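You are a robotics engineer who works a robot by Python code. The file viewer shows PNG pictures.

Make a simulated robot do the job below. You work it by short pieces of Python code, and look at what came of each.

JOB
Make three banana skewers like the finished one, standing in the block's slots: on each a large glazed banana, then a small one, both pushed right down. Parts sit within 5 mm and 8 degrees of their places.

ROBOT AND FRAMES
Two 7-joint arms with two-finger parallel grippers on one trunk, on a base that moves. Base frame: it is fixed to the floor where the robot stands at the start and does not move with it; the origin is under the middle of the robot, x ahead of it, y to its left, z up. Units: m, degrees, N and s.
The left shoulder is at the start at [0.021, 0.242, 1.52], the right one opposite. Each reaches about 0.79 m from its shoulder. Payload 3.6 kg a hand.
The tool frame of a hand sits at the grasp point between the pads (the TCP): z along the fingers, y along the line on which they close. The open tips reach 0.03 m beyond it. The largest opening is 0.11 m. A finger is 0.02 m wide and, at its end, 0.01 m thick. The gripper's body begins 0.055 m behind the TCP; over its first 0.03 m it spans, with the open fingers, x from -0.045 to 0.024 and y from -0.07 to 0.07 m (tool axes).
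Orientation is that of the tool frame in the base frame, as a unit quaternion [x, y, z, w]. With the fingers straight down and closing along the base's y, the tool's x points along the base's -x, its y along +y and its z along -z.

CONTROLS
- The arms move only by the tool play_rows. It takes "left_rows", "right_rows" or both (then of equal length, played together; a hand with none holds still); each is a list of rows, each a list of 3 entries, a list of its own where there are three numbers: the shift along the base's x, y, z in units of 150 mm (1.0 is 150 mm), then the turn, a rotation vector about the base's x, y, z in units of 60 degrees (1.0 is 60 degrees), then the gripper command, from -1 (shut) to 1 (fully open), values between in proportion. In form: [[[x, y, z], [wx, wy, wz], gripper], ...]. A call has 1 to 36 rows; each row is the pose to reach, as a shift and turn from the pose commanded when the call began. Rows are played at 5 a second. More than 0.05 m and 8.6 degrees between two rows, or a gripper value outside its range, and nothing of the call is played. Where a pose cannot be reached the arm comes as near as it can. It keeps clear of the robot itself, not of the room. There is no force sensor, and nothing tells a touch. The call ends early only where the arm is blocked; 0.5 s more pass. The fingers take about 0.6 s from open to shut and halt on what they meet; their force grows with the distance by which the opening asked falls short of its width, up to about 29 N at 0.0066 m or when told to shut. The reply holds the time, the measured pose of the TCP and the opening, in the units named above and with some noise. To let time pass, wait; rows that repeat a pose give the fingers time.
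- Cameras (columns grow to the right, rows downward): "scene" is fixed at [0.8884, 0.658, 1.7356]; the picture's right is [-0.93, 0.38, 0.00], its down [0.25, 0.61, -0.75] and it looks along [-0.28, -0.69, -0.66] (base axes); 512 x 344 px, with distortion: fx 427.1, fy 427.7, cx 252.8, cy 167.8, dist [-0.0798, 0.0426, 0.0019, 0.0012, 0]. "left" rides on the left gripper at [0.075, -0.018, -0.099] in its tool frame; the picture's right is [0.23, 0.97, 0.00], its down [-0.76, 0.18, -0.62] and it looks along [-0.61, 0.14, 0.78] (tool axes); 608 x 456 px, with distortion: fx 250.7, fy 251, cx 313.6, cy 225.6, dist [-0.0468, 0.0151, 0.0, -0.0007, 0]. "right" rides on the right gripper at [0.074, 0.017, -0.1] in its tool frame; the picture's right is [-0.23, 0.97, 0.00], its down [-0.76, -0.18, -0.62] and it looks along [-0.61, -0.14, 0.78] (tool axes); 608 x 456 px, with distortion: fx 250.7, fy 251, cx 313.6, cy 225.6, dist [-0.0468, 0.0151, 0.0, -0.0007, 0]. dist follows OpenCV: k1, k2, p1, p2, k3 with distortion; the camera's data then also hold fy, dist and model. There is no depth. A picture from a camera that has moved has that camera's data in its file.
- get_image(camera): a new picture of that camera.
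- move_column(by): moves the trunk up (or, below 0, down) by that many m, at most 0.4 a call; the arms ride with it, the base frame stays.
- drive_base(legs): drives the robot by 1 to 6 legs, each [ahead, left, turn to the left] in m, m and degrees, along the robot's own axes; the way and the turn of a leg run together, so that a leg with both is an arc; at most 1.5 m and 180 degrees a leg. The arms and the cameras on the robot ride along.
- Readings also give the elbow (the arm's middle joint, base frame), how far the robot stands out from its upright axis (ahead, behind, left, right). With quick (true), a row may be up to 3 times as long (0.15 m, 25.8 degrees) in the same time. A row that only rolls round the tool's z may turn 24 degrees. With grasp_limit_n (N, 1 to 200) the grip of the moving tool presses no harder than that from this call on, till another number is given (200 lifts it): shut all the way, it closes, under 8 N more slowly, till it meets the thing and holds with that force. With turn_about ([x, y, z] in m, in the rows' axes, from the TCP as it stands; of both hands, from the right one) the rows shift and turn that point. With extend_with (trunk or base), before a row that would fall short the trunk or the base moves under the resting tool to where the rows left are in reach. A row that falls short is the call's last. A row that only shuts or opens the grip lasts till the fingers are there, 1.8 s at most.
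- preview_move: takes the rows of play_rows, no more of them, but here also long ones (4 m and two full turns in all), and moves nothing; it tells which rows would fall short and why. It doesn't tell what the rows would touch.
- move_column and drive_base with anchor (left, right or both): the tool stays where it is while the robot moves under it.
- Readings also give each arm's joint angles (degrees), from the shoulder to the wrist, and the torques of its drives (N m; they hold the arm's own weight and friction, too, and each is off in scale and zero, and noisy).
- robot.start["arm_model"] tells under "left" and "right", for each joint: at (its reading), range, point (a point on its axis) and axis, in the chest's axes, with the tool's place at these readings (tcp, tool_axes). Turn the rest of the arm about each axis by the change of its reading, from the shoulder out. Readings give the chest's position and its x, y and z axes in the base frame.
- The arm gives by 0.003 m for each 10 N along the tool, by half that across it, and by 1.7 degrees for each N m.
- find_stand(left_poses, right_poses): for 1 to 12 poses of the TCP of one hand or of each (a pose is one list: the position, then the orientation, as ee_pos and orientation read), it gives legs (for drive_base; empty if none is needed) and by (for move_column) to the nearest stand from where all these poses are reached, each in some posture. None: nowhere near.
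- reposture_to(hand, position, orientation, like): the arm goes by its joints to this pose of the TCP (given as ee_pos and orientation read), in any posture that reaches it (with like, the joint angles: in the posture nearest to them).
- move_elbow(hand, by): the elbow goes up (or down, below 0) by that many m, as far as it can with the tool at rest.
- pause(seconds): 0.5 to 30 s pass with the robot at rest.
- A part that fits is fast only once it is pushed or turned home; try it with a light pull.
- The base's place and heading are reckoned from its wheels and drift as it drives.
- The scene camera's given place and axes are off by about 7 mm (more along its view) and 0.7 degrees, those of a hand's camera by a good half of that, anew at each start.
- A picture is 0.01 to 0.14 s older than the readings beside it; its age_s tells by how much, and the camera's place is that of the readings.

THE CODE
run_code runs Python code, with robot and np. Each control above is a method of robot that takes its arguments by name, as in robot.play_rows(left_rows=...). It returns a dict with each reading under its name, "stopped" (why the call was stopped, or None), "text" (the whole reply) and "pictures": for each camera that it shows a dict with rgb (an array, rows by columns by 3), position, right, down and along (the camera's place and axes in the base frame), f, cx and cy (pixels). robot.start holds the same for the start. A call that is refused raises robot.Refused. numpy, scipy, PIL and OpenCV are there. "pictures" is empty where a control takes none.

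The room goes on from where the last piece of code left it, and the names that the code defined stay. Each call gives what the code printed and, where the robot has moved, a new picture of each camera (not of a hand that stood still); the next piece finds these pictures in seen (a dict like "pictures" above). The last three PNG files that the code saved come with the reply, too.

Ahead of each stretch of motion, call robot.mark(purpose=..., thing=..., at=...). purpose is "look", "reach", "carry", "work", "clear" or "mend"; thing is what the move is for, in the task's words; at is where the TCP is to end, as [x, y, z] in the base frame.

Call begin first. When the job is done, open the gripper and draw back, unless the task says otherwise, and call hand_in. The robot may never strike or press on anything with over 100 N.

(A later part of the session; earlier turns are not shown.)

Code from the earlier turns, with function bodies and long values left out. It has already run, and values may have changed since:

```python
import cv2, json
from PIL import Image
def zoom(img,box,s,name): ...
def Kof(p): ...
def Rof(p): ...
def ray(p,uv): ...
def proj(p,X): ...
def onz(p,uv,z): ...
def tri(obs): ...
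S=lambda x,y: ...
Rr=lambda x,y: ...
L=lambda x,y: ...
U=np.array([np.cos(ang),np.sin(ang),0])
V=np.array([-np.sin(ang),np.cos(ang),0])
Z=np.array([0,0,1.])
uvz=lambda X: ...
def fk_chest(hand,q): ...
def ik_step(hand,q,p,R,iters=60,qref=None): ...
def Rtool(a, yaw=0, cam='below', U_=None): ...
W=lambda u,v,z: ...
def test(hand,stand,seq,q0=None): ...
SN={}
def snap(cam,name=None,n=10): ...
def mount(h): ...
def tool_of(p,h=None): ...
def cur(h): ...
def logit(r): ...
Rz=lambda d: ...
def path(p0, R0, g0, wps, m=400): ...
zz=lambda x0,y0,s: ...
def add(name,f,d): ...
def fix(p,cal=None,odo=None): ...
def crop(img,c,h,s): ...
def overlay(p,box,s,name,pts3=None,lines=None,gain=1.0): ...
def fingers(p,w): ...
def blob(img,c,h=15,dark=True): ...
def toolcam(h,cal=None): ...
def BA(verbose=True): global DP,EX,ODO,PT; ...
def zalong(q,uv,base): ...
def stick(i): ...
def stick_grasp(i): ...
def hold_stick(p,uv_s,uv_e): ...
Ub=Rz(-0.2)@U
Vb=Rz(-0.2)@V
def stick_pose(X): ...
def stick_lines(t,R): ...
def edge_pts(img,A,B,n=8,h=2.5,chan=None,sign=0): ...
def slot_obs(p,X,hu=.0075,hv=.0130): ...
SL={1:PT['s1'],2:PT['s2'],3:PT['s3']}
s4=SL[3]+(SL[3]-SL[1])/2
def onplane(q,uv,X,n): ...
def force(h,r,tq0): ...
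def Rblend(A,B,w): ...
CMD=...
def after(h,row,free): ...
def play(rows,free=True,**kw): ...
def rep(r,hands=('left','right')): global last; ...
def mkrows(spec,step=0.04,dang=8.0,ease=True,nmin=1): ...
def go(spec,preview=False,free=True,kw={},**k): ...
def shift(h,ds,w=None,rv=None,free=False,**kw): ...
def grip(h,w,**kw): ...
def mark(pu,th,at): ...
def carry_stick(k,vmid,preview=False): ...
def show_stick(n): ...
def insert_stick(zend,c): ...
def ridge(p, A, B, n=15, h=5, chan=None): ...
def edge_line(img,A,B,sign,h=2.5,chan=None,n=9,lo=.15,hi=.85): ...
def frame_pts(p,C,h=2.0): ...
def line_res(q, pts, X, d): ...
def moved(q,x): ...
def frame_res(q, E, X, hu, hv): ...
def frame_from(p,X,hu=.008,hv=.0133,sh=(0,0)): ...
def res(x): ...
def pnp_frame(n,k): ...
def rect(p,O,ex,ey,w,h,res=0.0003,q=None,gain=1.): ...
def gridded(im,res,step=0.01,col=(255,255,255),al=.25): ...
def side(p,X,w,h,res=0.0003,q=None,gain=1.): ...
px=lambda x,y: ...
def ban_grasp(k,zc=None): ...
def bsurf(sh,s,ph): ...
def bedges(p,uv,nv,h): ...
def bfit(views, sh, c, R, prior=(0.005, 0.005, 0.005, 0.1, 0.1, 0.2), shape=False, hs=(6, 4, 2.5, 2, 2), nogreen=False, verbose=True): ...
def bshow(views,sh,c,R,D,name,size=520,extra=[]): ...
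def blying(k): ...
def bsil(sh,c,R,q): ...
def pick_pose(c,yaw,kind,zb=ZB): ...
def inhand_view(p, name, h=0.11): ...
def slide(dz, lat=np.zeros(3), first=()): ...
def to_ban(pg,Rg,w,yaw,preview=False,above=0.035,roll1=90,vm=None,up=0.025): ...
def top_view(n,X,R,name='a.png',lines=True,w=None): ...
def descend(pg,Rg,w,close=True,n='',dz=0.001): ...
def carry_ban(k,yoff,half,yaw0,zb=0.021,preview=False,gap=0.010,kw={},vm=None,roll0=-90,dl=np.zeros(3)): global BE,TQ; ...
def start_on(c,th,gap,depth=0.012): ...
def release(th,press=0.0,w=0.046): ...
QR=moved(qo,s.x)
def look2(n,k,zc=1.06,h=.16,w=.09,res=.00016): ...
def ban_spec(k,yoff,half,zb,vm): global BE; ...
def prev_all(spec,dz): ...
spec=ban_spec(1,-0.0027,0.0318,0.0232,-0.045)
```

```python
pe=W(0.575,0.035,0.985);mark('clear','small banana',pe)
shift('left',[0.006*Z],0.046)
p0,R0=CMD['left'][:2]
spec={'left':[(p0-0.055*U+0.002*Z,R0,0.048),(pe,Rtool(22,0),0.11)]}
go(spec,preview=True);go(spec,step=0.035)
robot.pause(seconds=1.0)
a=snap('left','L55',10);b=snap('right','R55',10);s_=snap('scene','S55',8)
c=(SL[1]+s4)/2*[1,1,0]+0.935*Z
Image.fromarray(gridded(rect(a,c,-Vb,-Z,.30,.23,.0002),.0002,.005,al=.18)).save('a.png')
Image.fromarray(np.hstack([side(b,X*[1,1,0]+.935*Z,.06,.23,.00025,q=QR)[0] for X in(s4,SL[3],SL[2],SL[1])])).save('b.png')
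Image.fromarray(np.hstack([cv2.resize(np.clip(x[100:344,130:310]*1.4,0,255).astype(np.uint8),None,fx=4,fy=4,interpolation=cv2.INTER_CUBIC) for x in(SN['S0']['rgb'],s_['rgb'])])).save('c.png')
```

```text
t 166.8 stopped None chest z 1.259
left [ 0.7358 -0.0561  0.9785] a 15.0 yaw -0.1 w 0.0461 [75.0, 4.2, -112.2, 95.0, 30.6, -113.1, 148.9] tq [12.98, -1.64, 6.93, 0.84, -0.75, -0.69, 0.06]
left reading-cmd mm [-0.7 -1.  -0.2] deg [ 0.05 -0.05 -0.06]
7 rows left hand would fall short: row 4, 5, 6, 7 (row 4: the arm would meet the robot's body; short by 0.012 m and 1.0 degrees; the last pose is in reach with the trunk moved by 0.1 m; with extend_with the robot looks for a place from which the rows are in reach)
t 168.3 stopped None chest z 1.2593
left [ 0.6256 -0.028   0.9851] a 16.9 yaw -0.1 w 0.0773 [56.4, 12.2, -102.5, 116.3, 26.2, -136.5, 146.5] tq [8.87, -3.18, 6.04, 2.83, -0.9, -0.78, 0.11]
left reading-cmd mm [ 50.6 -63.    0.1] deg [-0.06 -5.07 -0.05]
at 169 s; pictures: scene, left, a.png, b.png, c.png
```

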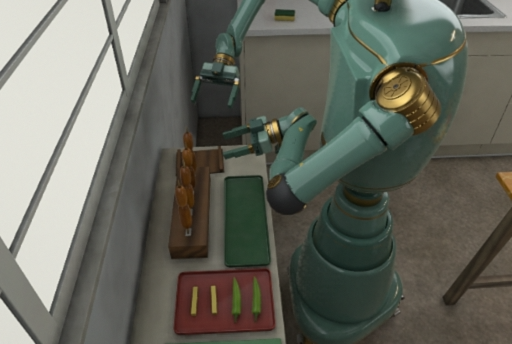

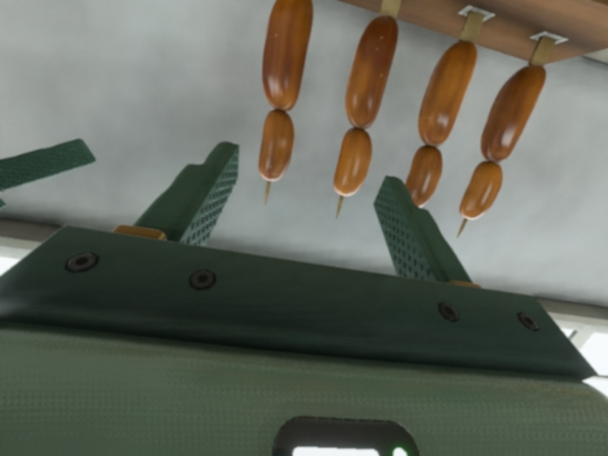

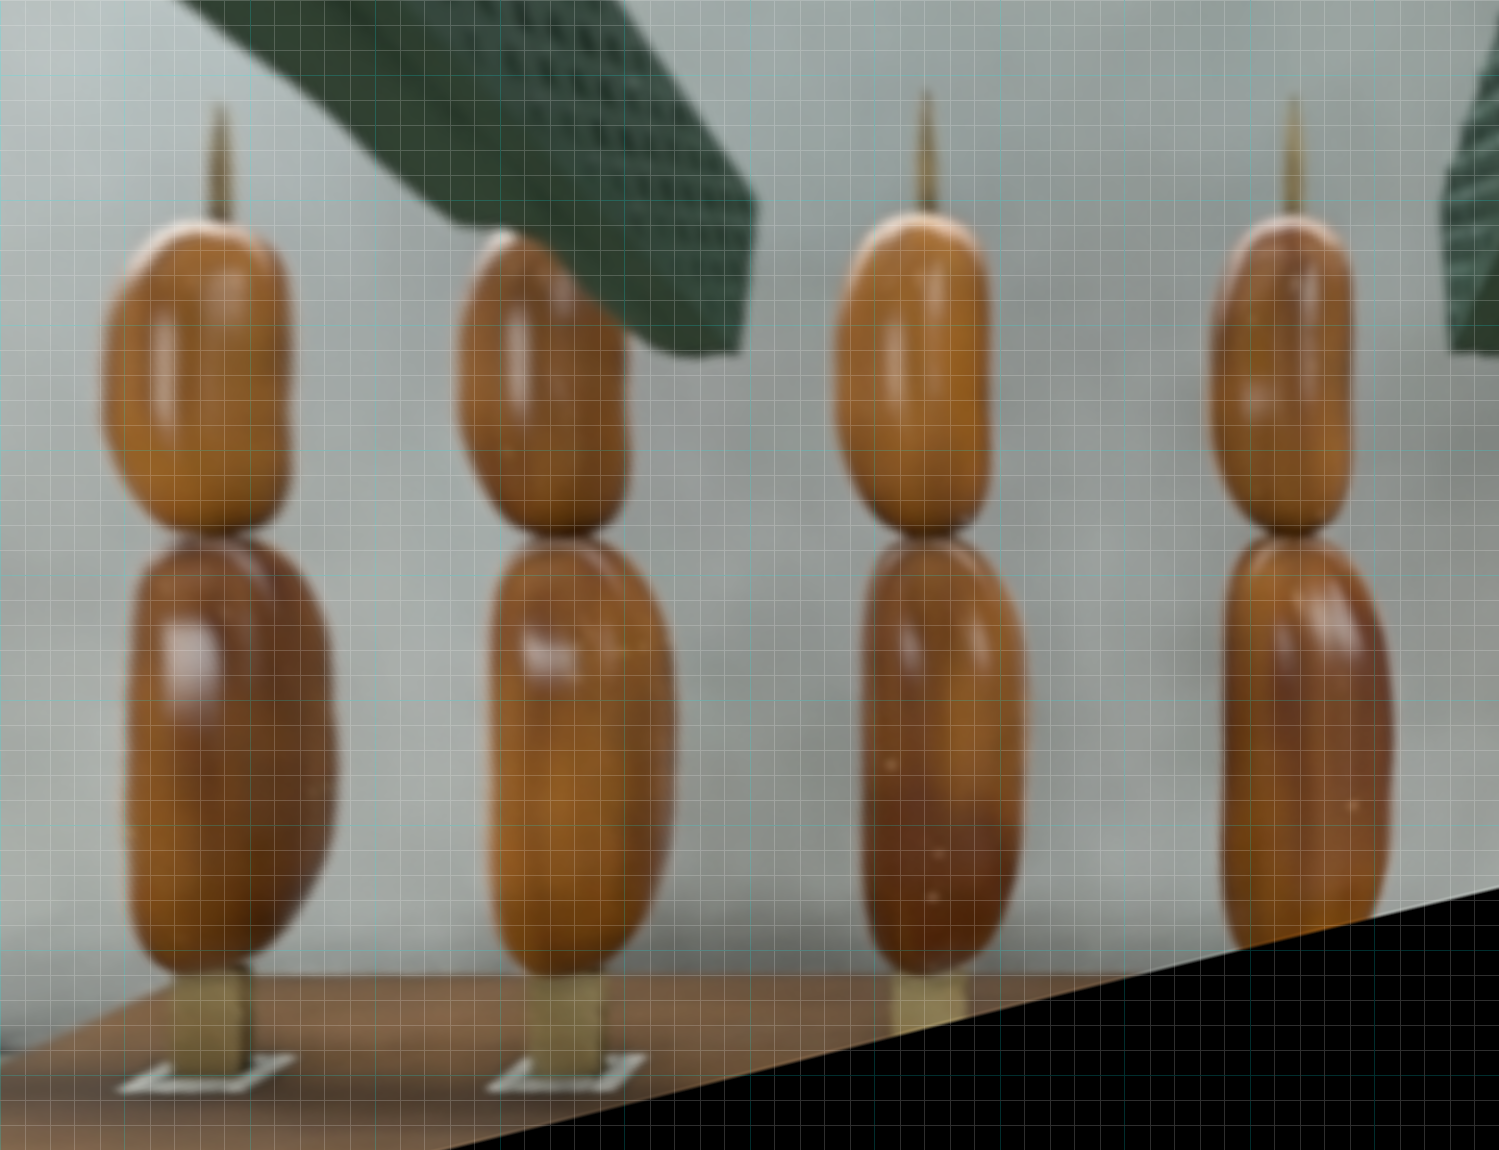

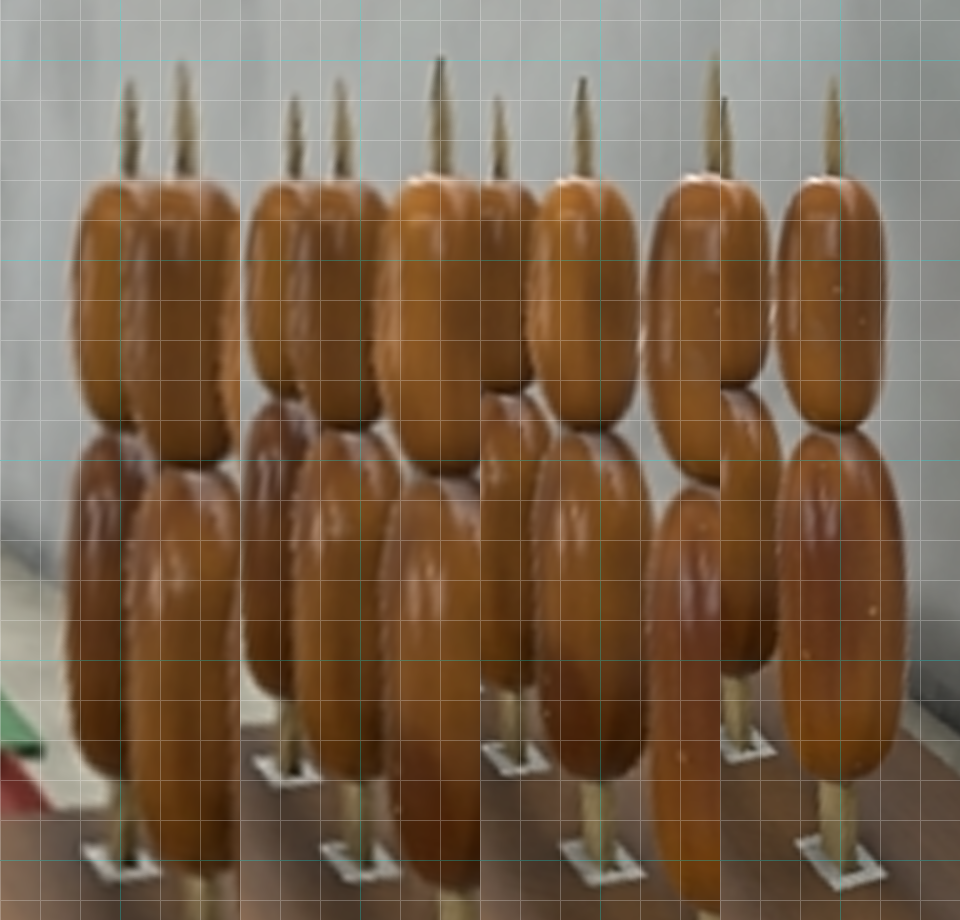

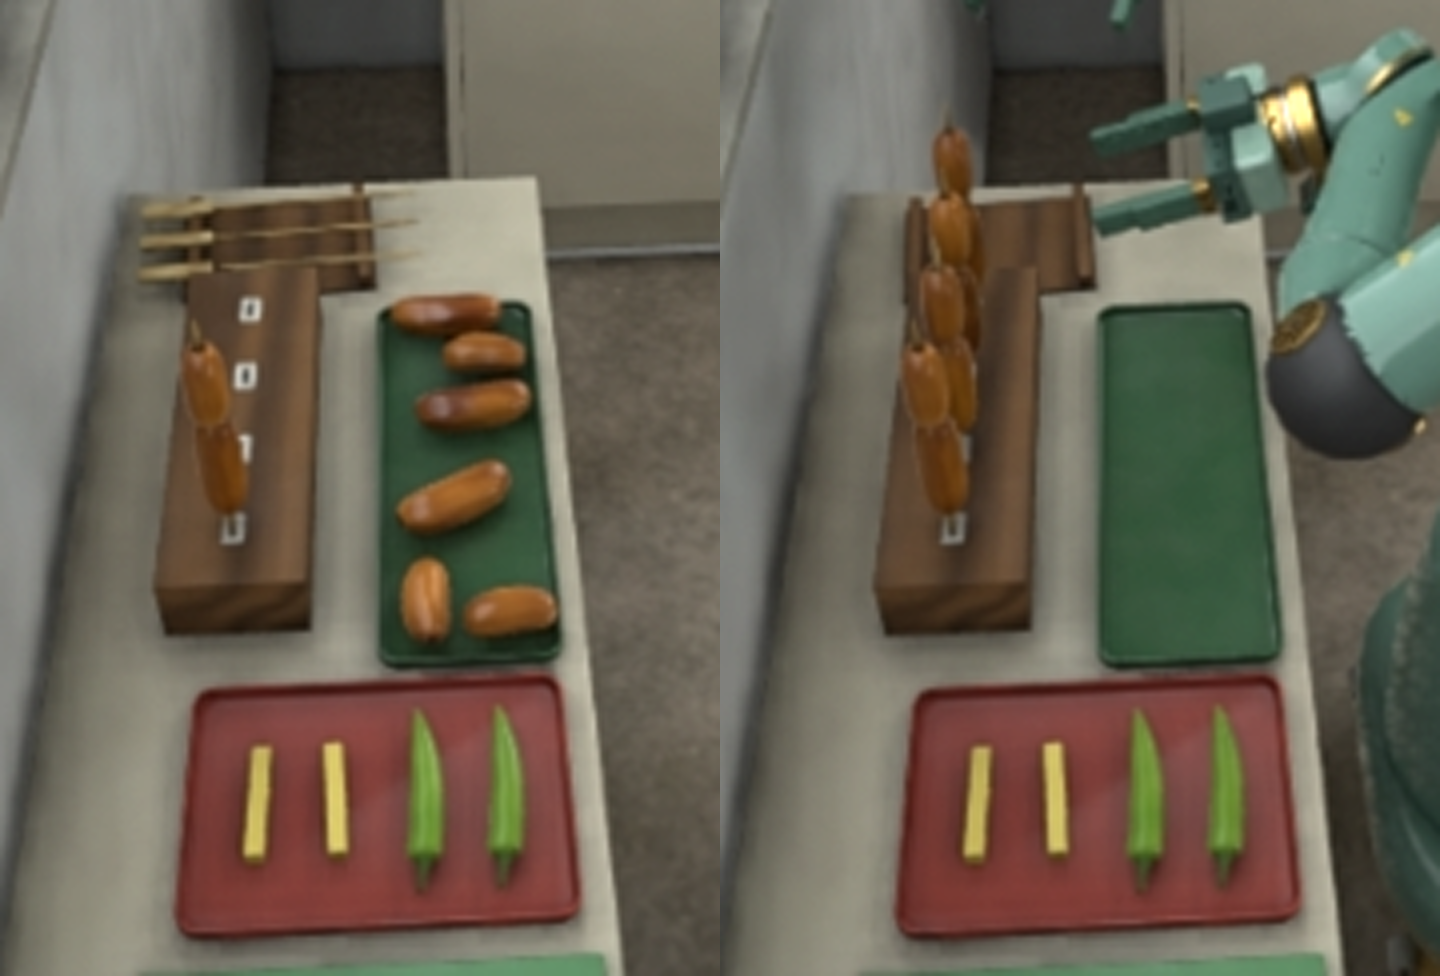

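```python
print(last['text'])
a=SN['L55'];b=SN['R55'];qa=fix(a)
SLs={4:s4,3:SL[3],2:SL[2],1:SL[1]}
# points picked in the two rectified pictures: (front x,y),(side x,y)
fr=lambda x,y:c-Vb*(x-750)*.0002-Z*(y-575)*.0002
def sd(k,x,y):
    X=SLs[k]*[1,1,0]+.935*Z;d=X-QR['position'];d[2]=0;d/=np.linalg.norm(d);return X+np.cross(d,Z)*(x-120-240*(4-k))*.00025-Z*(y-460)*.00025
pk={4:{'joint':((213,533),(124,431)),'top':((220,220),(130,179))},3:{'joint':((562,537),(346,429))},2:{'joint':((926,537),(590,431)),'top':((927,213),(584,176))},1:{'joint':((1290,537),(838,430)),'top':((1294,214),(834,176))}}
for k,d in pk.items():
    for n,(u1,u2) in d.items():
        X,e=tri([(qa,proj(qa,fr(*u1))),(QR,proj(QR,sd(k,*u2)))]);print(k,n,'offset from slot, mm',np.round(1000*uvz(X-SLs[k]),1))
```

```text
time_s: 168.3
left_ee_pos: [0.5841, -0.2257, 0.9836]
left_orientation: [0.13, 0.794, -0.096, 0.586]
left_grip_width: 0.0773
left_joint angles: [56.4, 12.2, -102.5, 116.3, 26.2, -136.5, 146.5]
left_joint torques: [8.87, -3.18, 6.04, 2.83, -0.9, -0.78, 0.11]
left_elbow: [0.5659, 0.0767, 1.0579]
left hand out of reach, approached as far as the arm can: row 5 (row 5: the arm would meet the robot's body; short by 0.022 m and 1.0 degrees)
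right_ee_pos: [0.5781, -0.4259, 1.0191]
right_orientation: [-0.383, 0.762, 0.234, 0.467]
right_grip_width: 0.1085
right_joint angles: [114.7, 56.5, -146.6, 108.5, 19.2, 28.1, 40.7]
right_joint torques: [11.76, -1.31, 6.11, -0.24, 0.23, 0.6, 0.0]
right_elbow: [0.2725, -0.643, 1.2985]
left joints allow a turn about the tool's z of: [110.0, -90.0]
trunk travel left (down, up): [-0.374, 0.39]
robot x, y, heading: [0.2044, -0.1015, -18.1]
stands out: [0.529, 0.298, 0.344, 0.572]
chest position: [0.2325, -0.1097, 1.2593]
chest axes: [[0.9468, -0.3088, -0.0903], [0.3101, 0.9507, 0.0004], [0.0857, -0.0284, 0.9959]]
4 joint offset from slot, mm [  0.9  -0.2 108.1]
4 top offset from slot, mm [  2.3  -0.5 171.1]
3 joint offset from slot, mm [ -3.8  -0.5 108. ]
2 joint offset from slot, mm [ -2.6   0.1 107.7]
2 top offset from slot, mm [ -4.5  -0.6 171.3]
1 joint offset from slot, mm [ -0.5   0.2 107.5]
1 top offset from slot, mm [ -2.   -0.5 171.3]
at 169 s; pictures: none, as the robot has not moved
```

```python
names=['R34','R36','R37','R41','R42','R44','R47','R49','R51','R52','R54','R55']
def rodpos(p,k,q):
    best=None
    A,B=proj(q,[SLs[k]*[1,1,0]+z*Z-0.001*U for z in(1.010,1.021)])
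    A,B=ridge(p,A,B,n=6,h=4.2 if k>2 else 6,chan=lambda g:-g[...,2]);return 1000*(onplane(q,(A+B)/2,SLs[k],Vb)-SLs[k])@Ub
for n in names:
    p=SN[n];uv=proj(QR,SL[1]);x0,y0=int(uv[0])-16,int(uv[1])-10
    g=lambda im:im[y0:y0+16,x0:x0+48].astype(np.float32).mean(2)
    M=np.eye(2,3,dtype=np.float32)
    try: _,M=cv2.findTransformECC(g(SN['R34']['rgb']),g(p['rgb']),M,cv2.MOTION_TRANSLATION,(3,50,1e-5),None,1)
    except Exception as e: pass
    print(n,'view shift',np.round(M[:,2],2),'rod offset at z 1.015, mm',[round(rodpos(p,k,QR),1) for k in(4,3,2,1)])
b=SN['R55']
ims=[]
for k in(3,2,1):
    X=SLs[k]*[1,1,0]+.975*Z;d=X-QR['position'];d[2]=0;d/=np.linalg.norm(d);ims.append(gridded(rect(b,X,np.cross(d,Z),-Z,.05,.12,.000125,q=QR,gain=1.3),.000125,.005))
Image.fromarray(np.hstack(ims)).save('a.png')
```

```text
R34 view shift [-0. -0.] rod offset at z 1.015, mm [np.float64(2.7), np.float64(-3.6), np.float64(-4.6), np.float64(3.6)]
R36 view shift [-0.06 -0.01] rod offset at z 1.015, mm [np.float64(2.7), np.float64(-3.7), np.float64(-4.6), np.float64(3.7)]
R37 view shift [ 0.02 -0.03] rod offset at z 1.015, mm [np.float64(2.6), np.float64(-3.8), np.float64(-3.2), np.float64(3.6)]
R41 view shift [-0.15 -0.31] rod offset at z 1.015, mm [np.float64(2.7), np.float64(-4.6), np.float64(-3.3), np.float64(3.8)]
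R42 view shift [ 0.01 -0.19] rod offset at z 1.015, mm [np.float64(2.6), np.float64(-4.5), np.float64(-3.5), np.float64(3.6)]
R44 view shift [-0.74 -0.18] rod offset at z 1.015, mm [np.float64(3.6), np.float64(-3.6), np.float64(-0.0), np.float64(4.6)]
R47 view shift [-0.09 -0.26] rod offset at z 1.015, mm [np.float64(2.7), np.float64(-4.5), np.float64(-3.8), np.float64(3.7)]
R49 view shift [-0.71 -0.4 ] rod offset at z 1.015, mm [np.float64(3.5), np.float64(-3.8), np.float64(-3.3), np.float64(5.1)]
R51 view shift [-0.04 -0.19] rod offset at z 1.015, mm [np.float64(2.8), np.float64(-4.5), np.float64(-4.3), np.float64(-0.5)]
R52 view shift [ 0.1  -0.18] rod offset at z 1.015, mm [np.float64(2.6), np.float64(-4.5), np.float64(-4.4), np.float64(-0.6)]
R54 view shift [-0.69 -0.35] rod offset at z 1.015, mm [np.float64(1.6), np.float64(-3.7), np.float64(-3.5), np.float64(0.6)]
R55 view shift [-0.08 -0.19] rod offset at z 1.015, mm [np.float64(2.6), np.float64(-4.7), np.float64(-4.4), np.float64(-1.7)]
at 169 s; pictures: a.png
```

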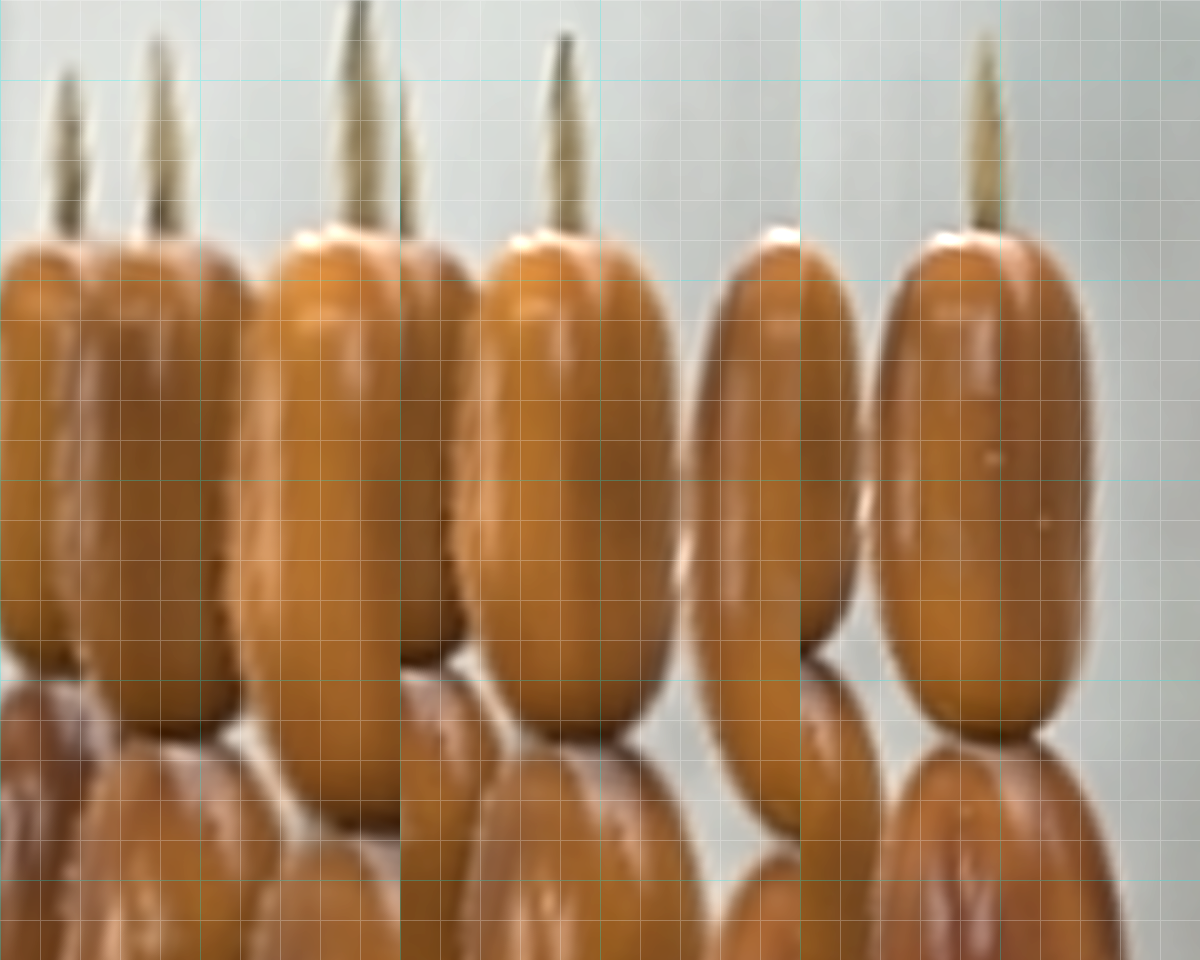

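Request:
hand_in()

```text
Handed in.
```

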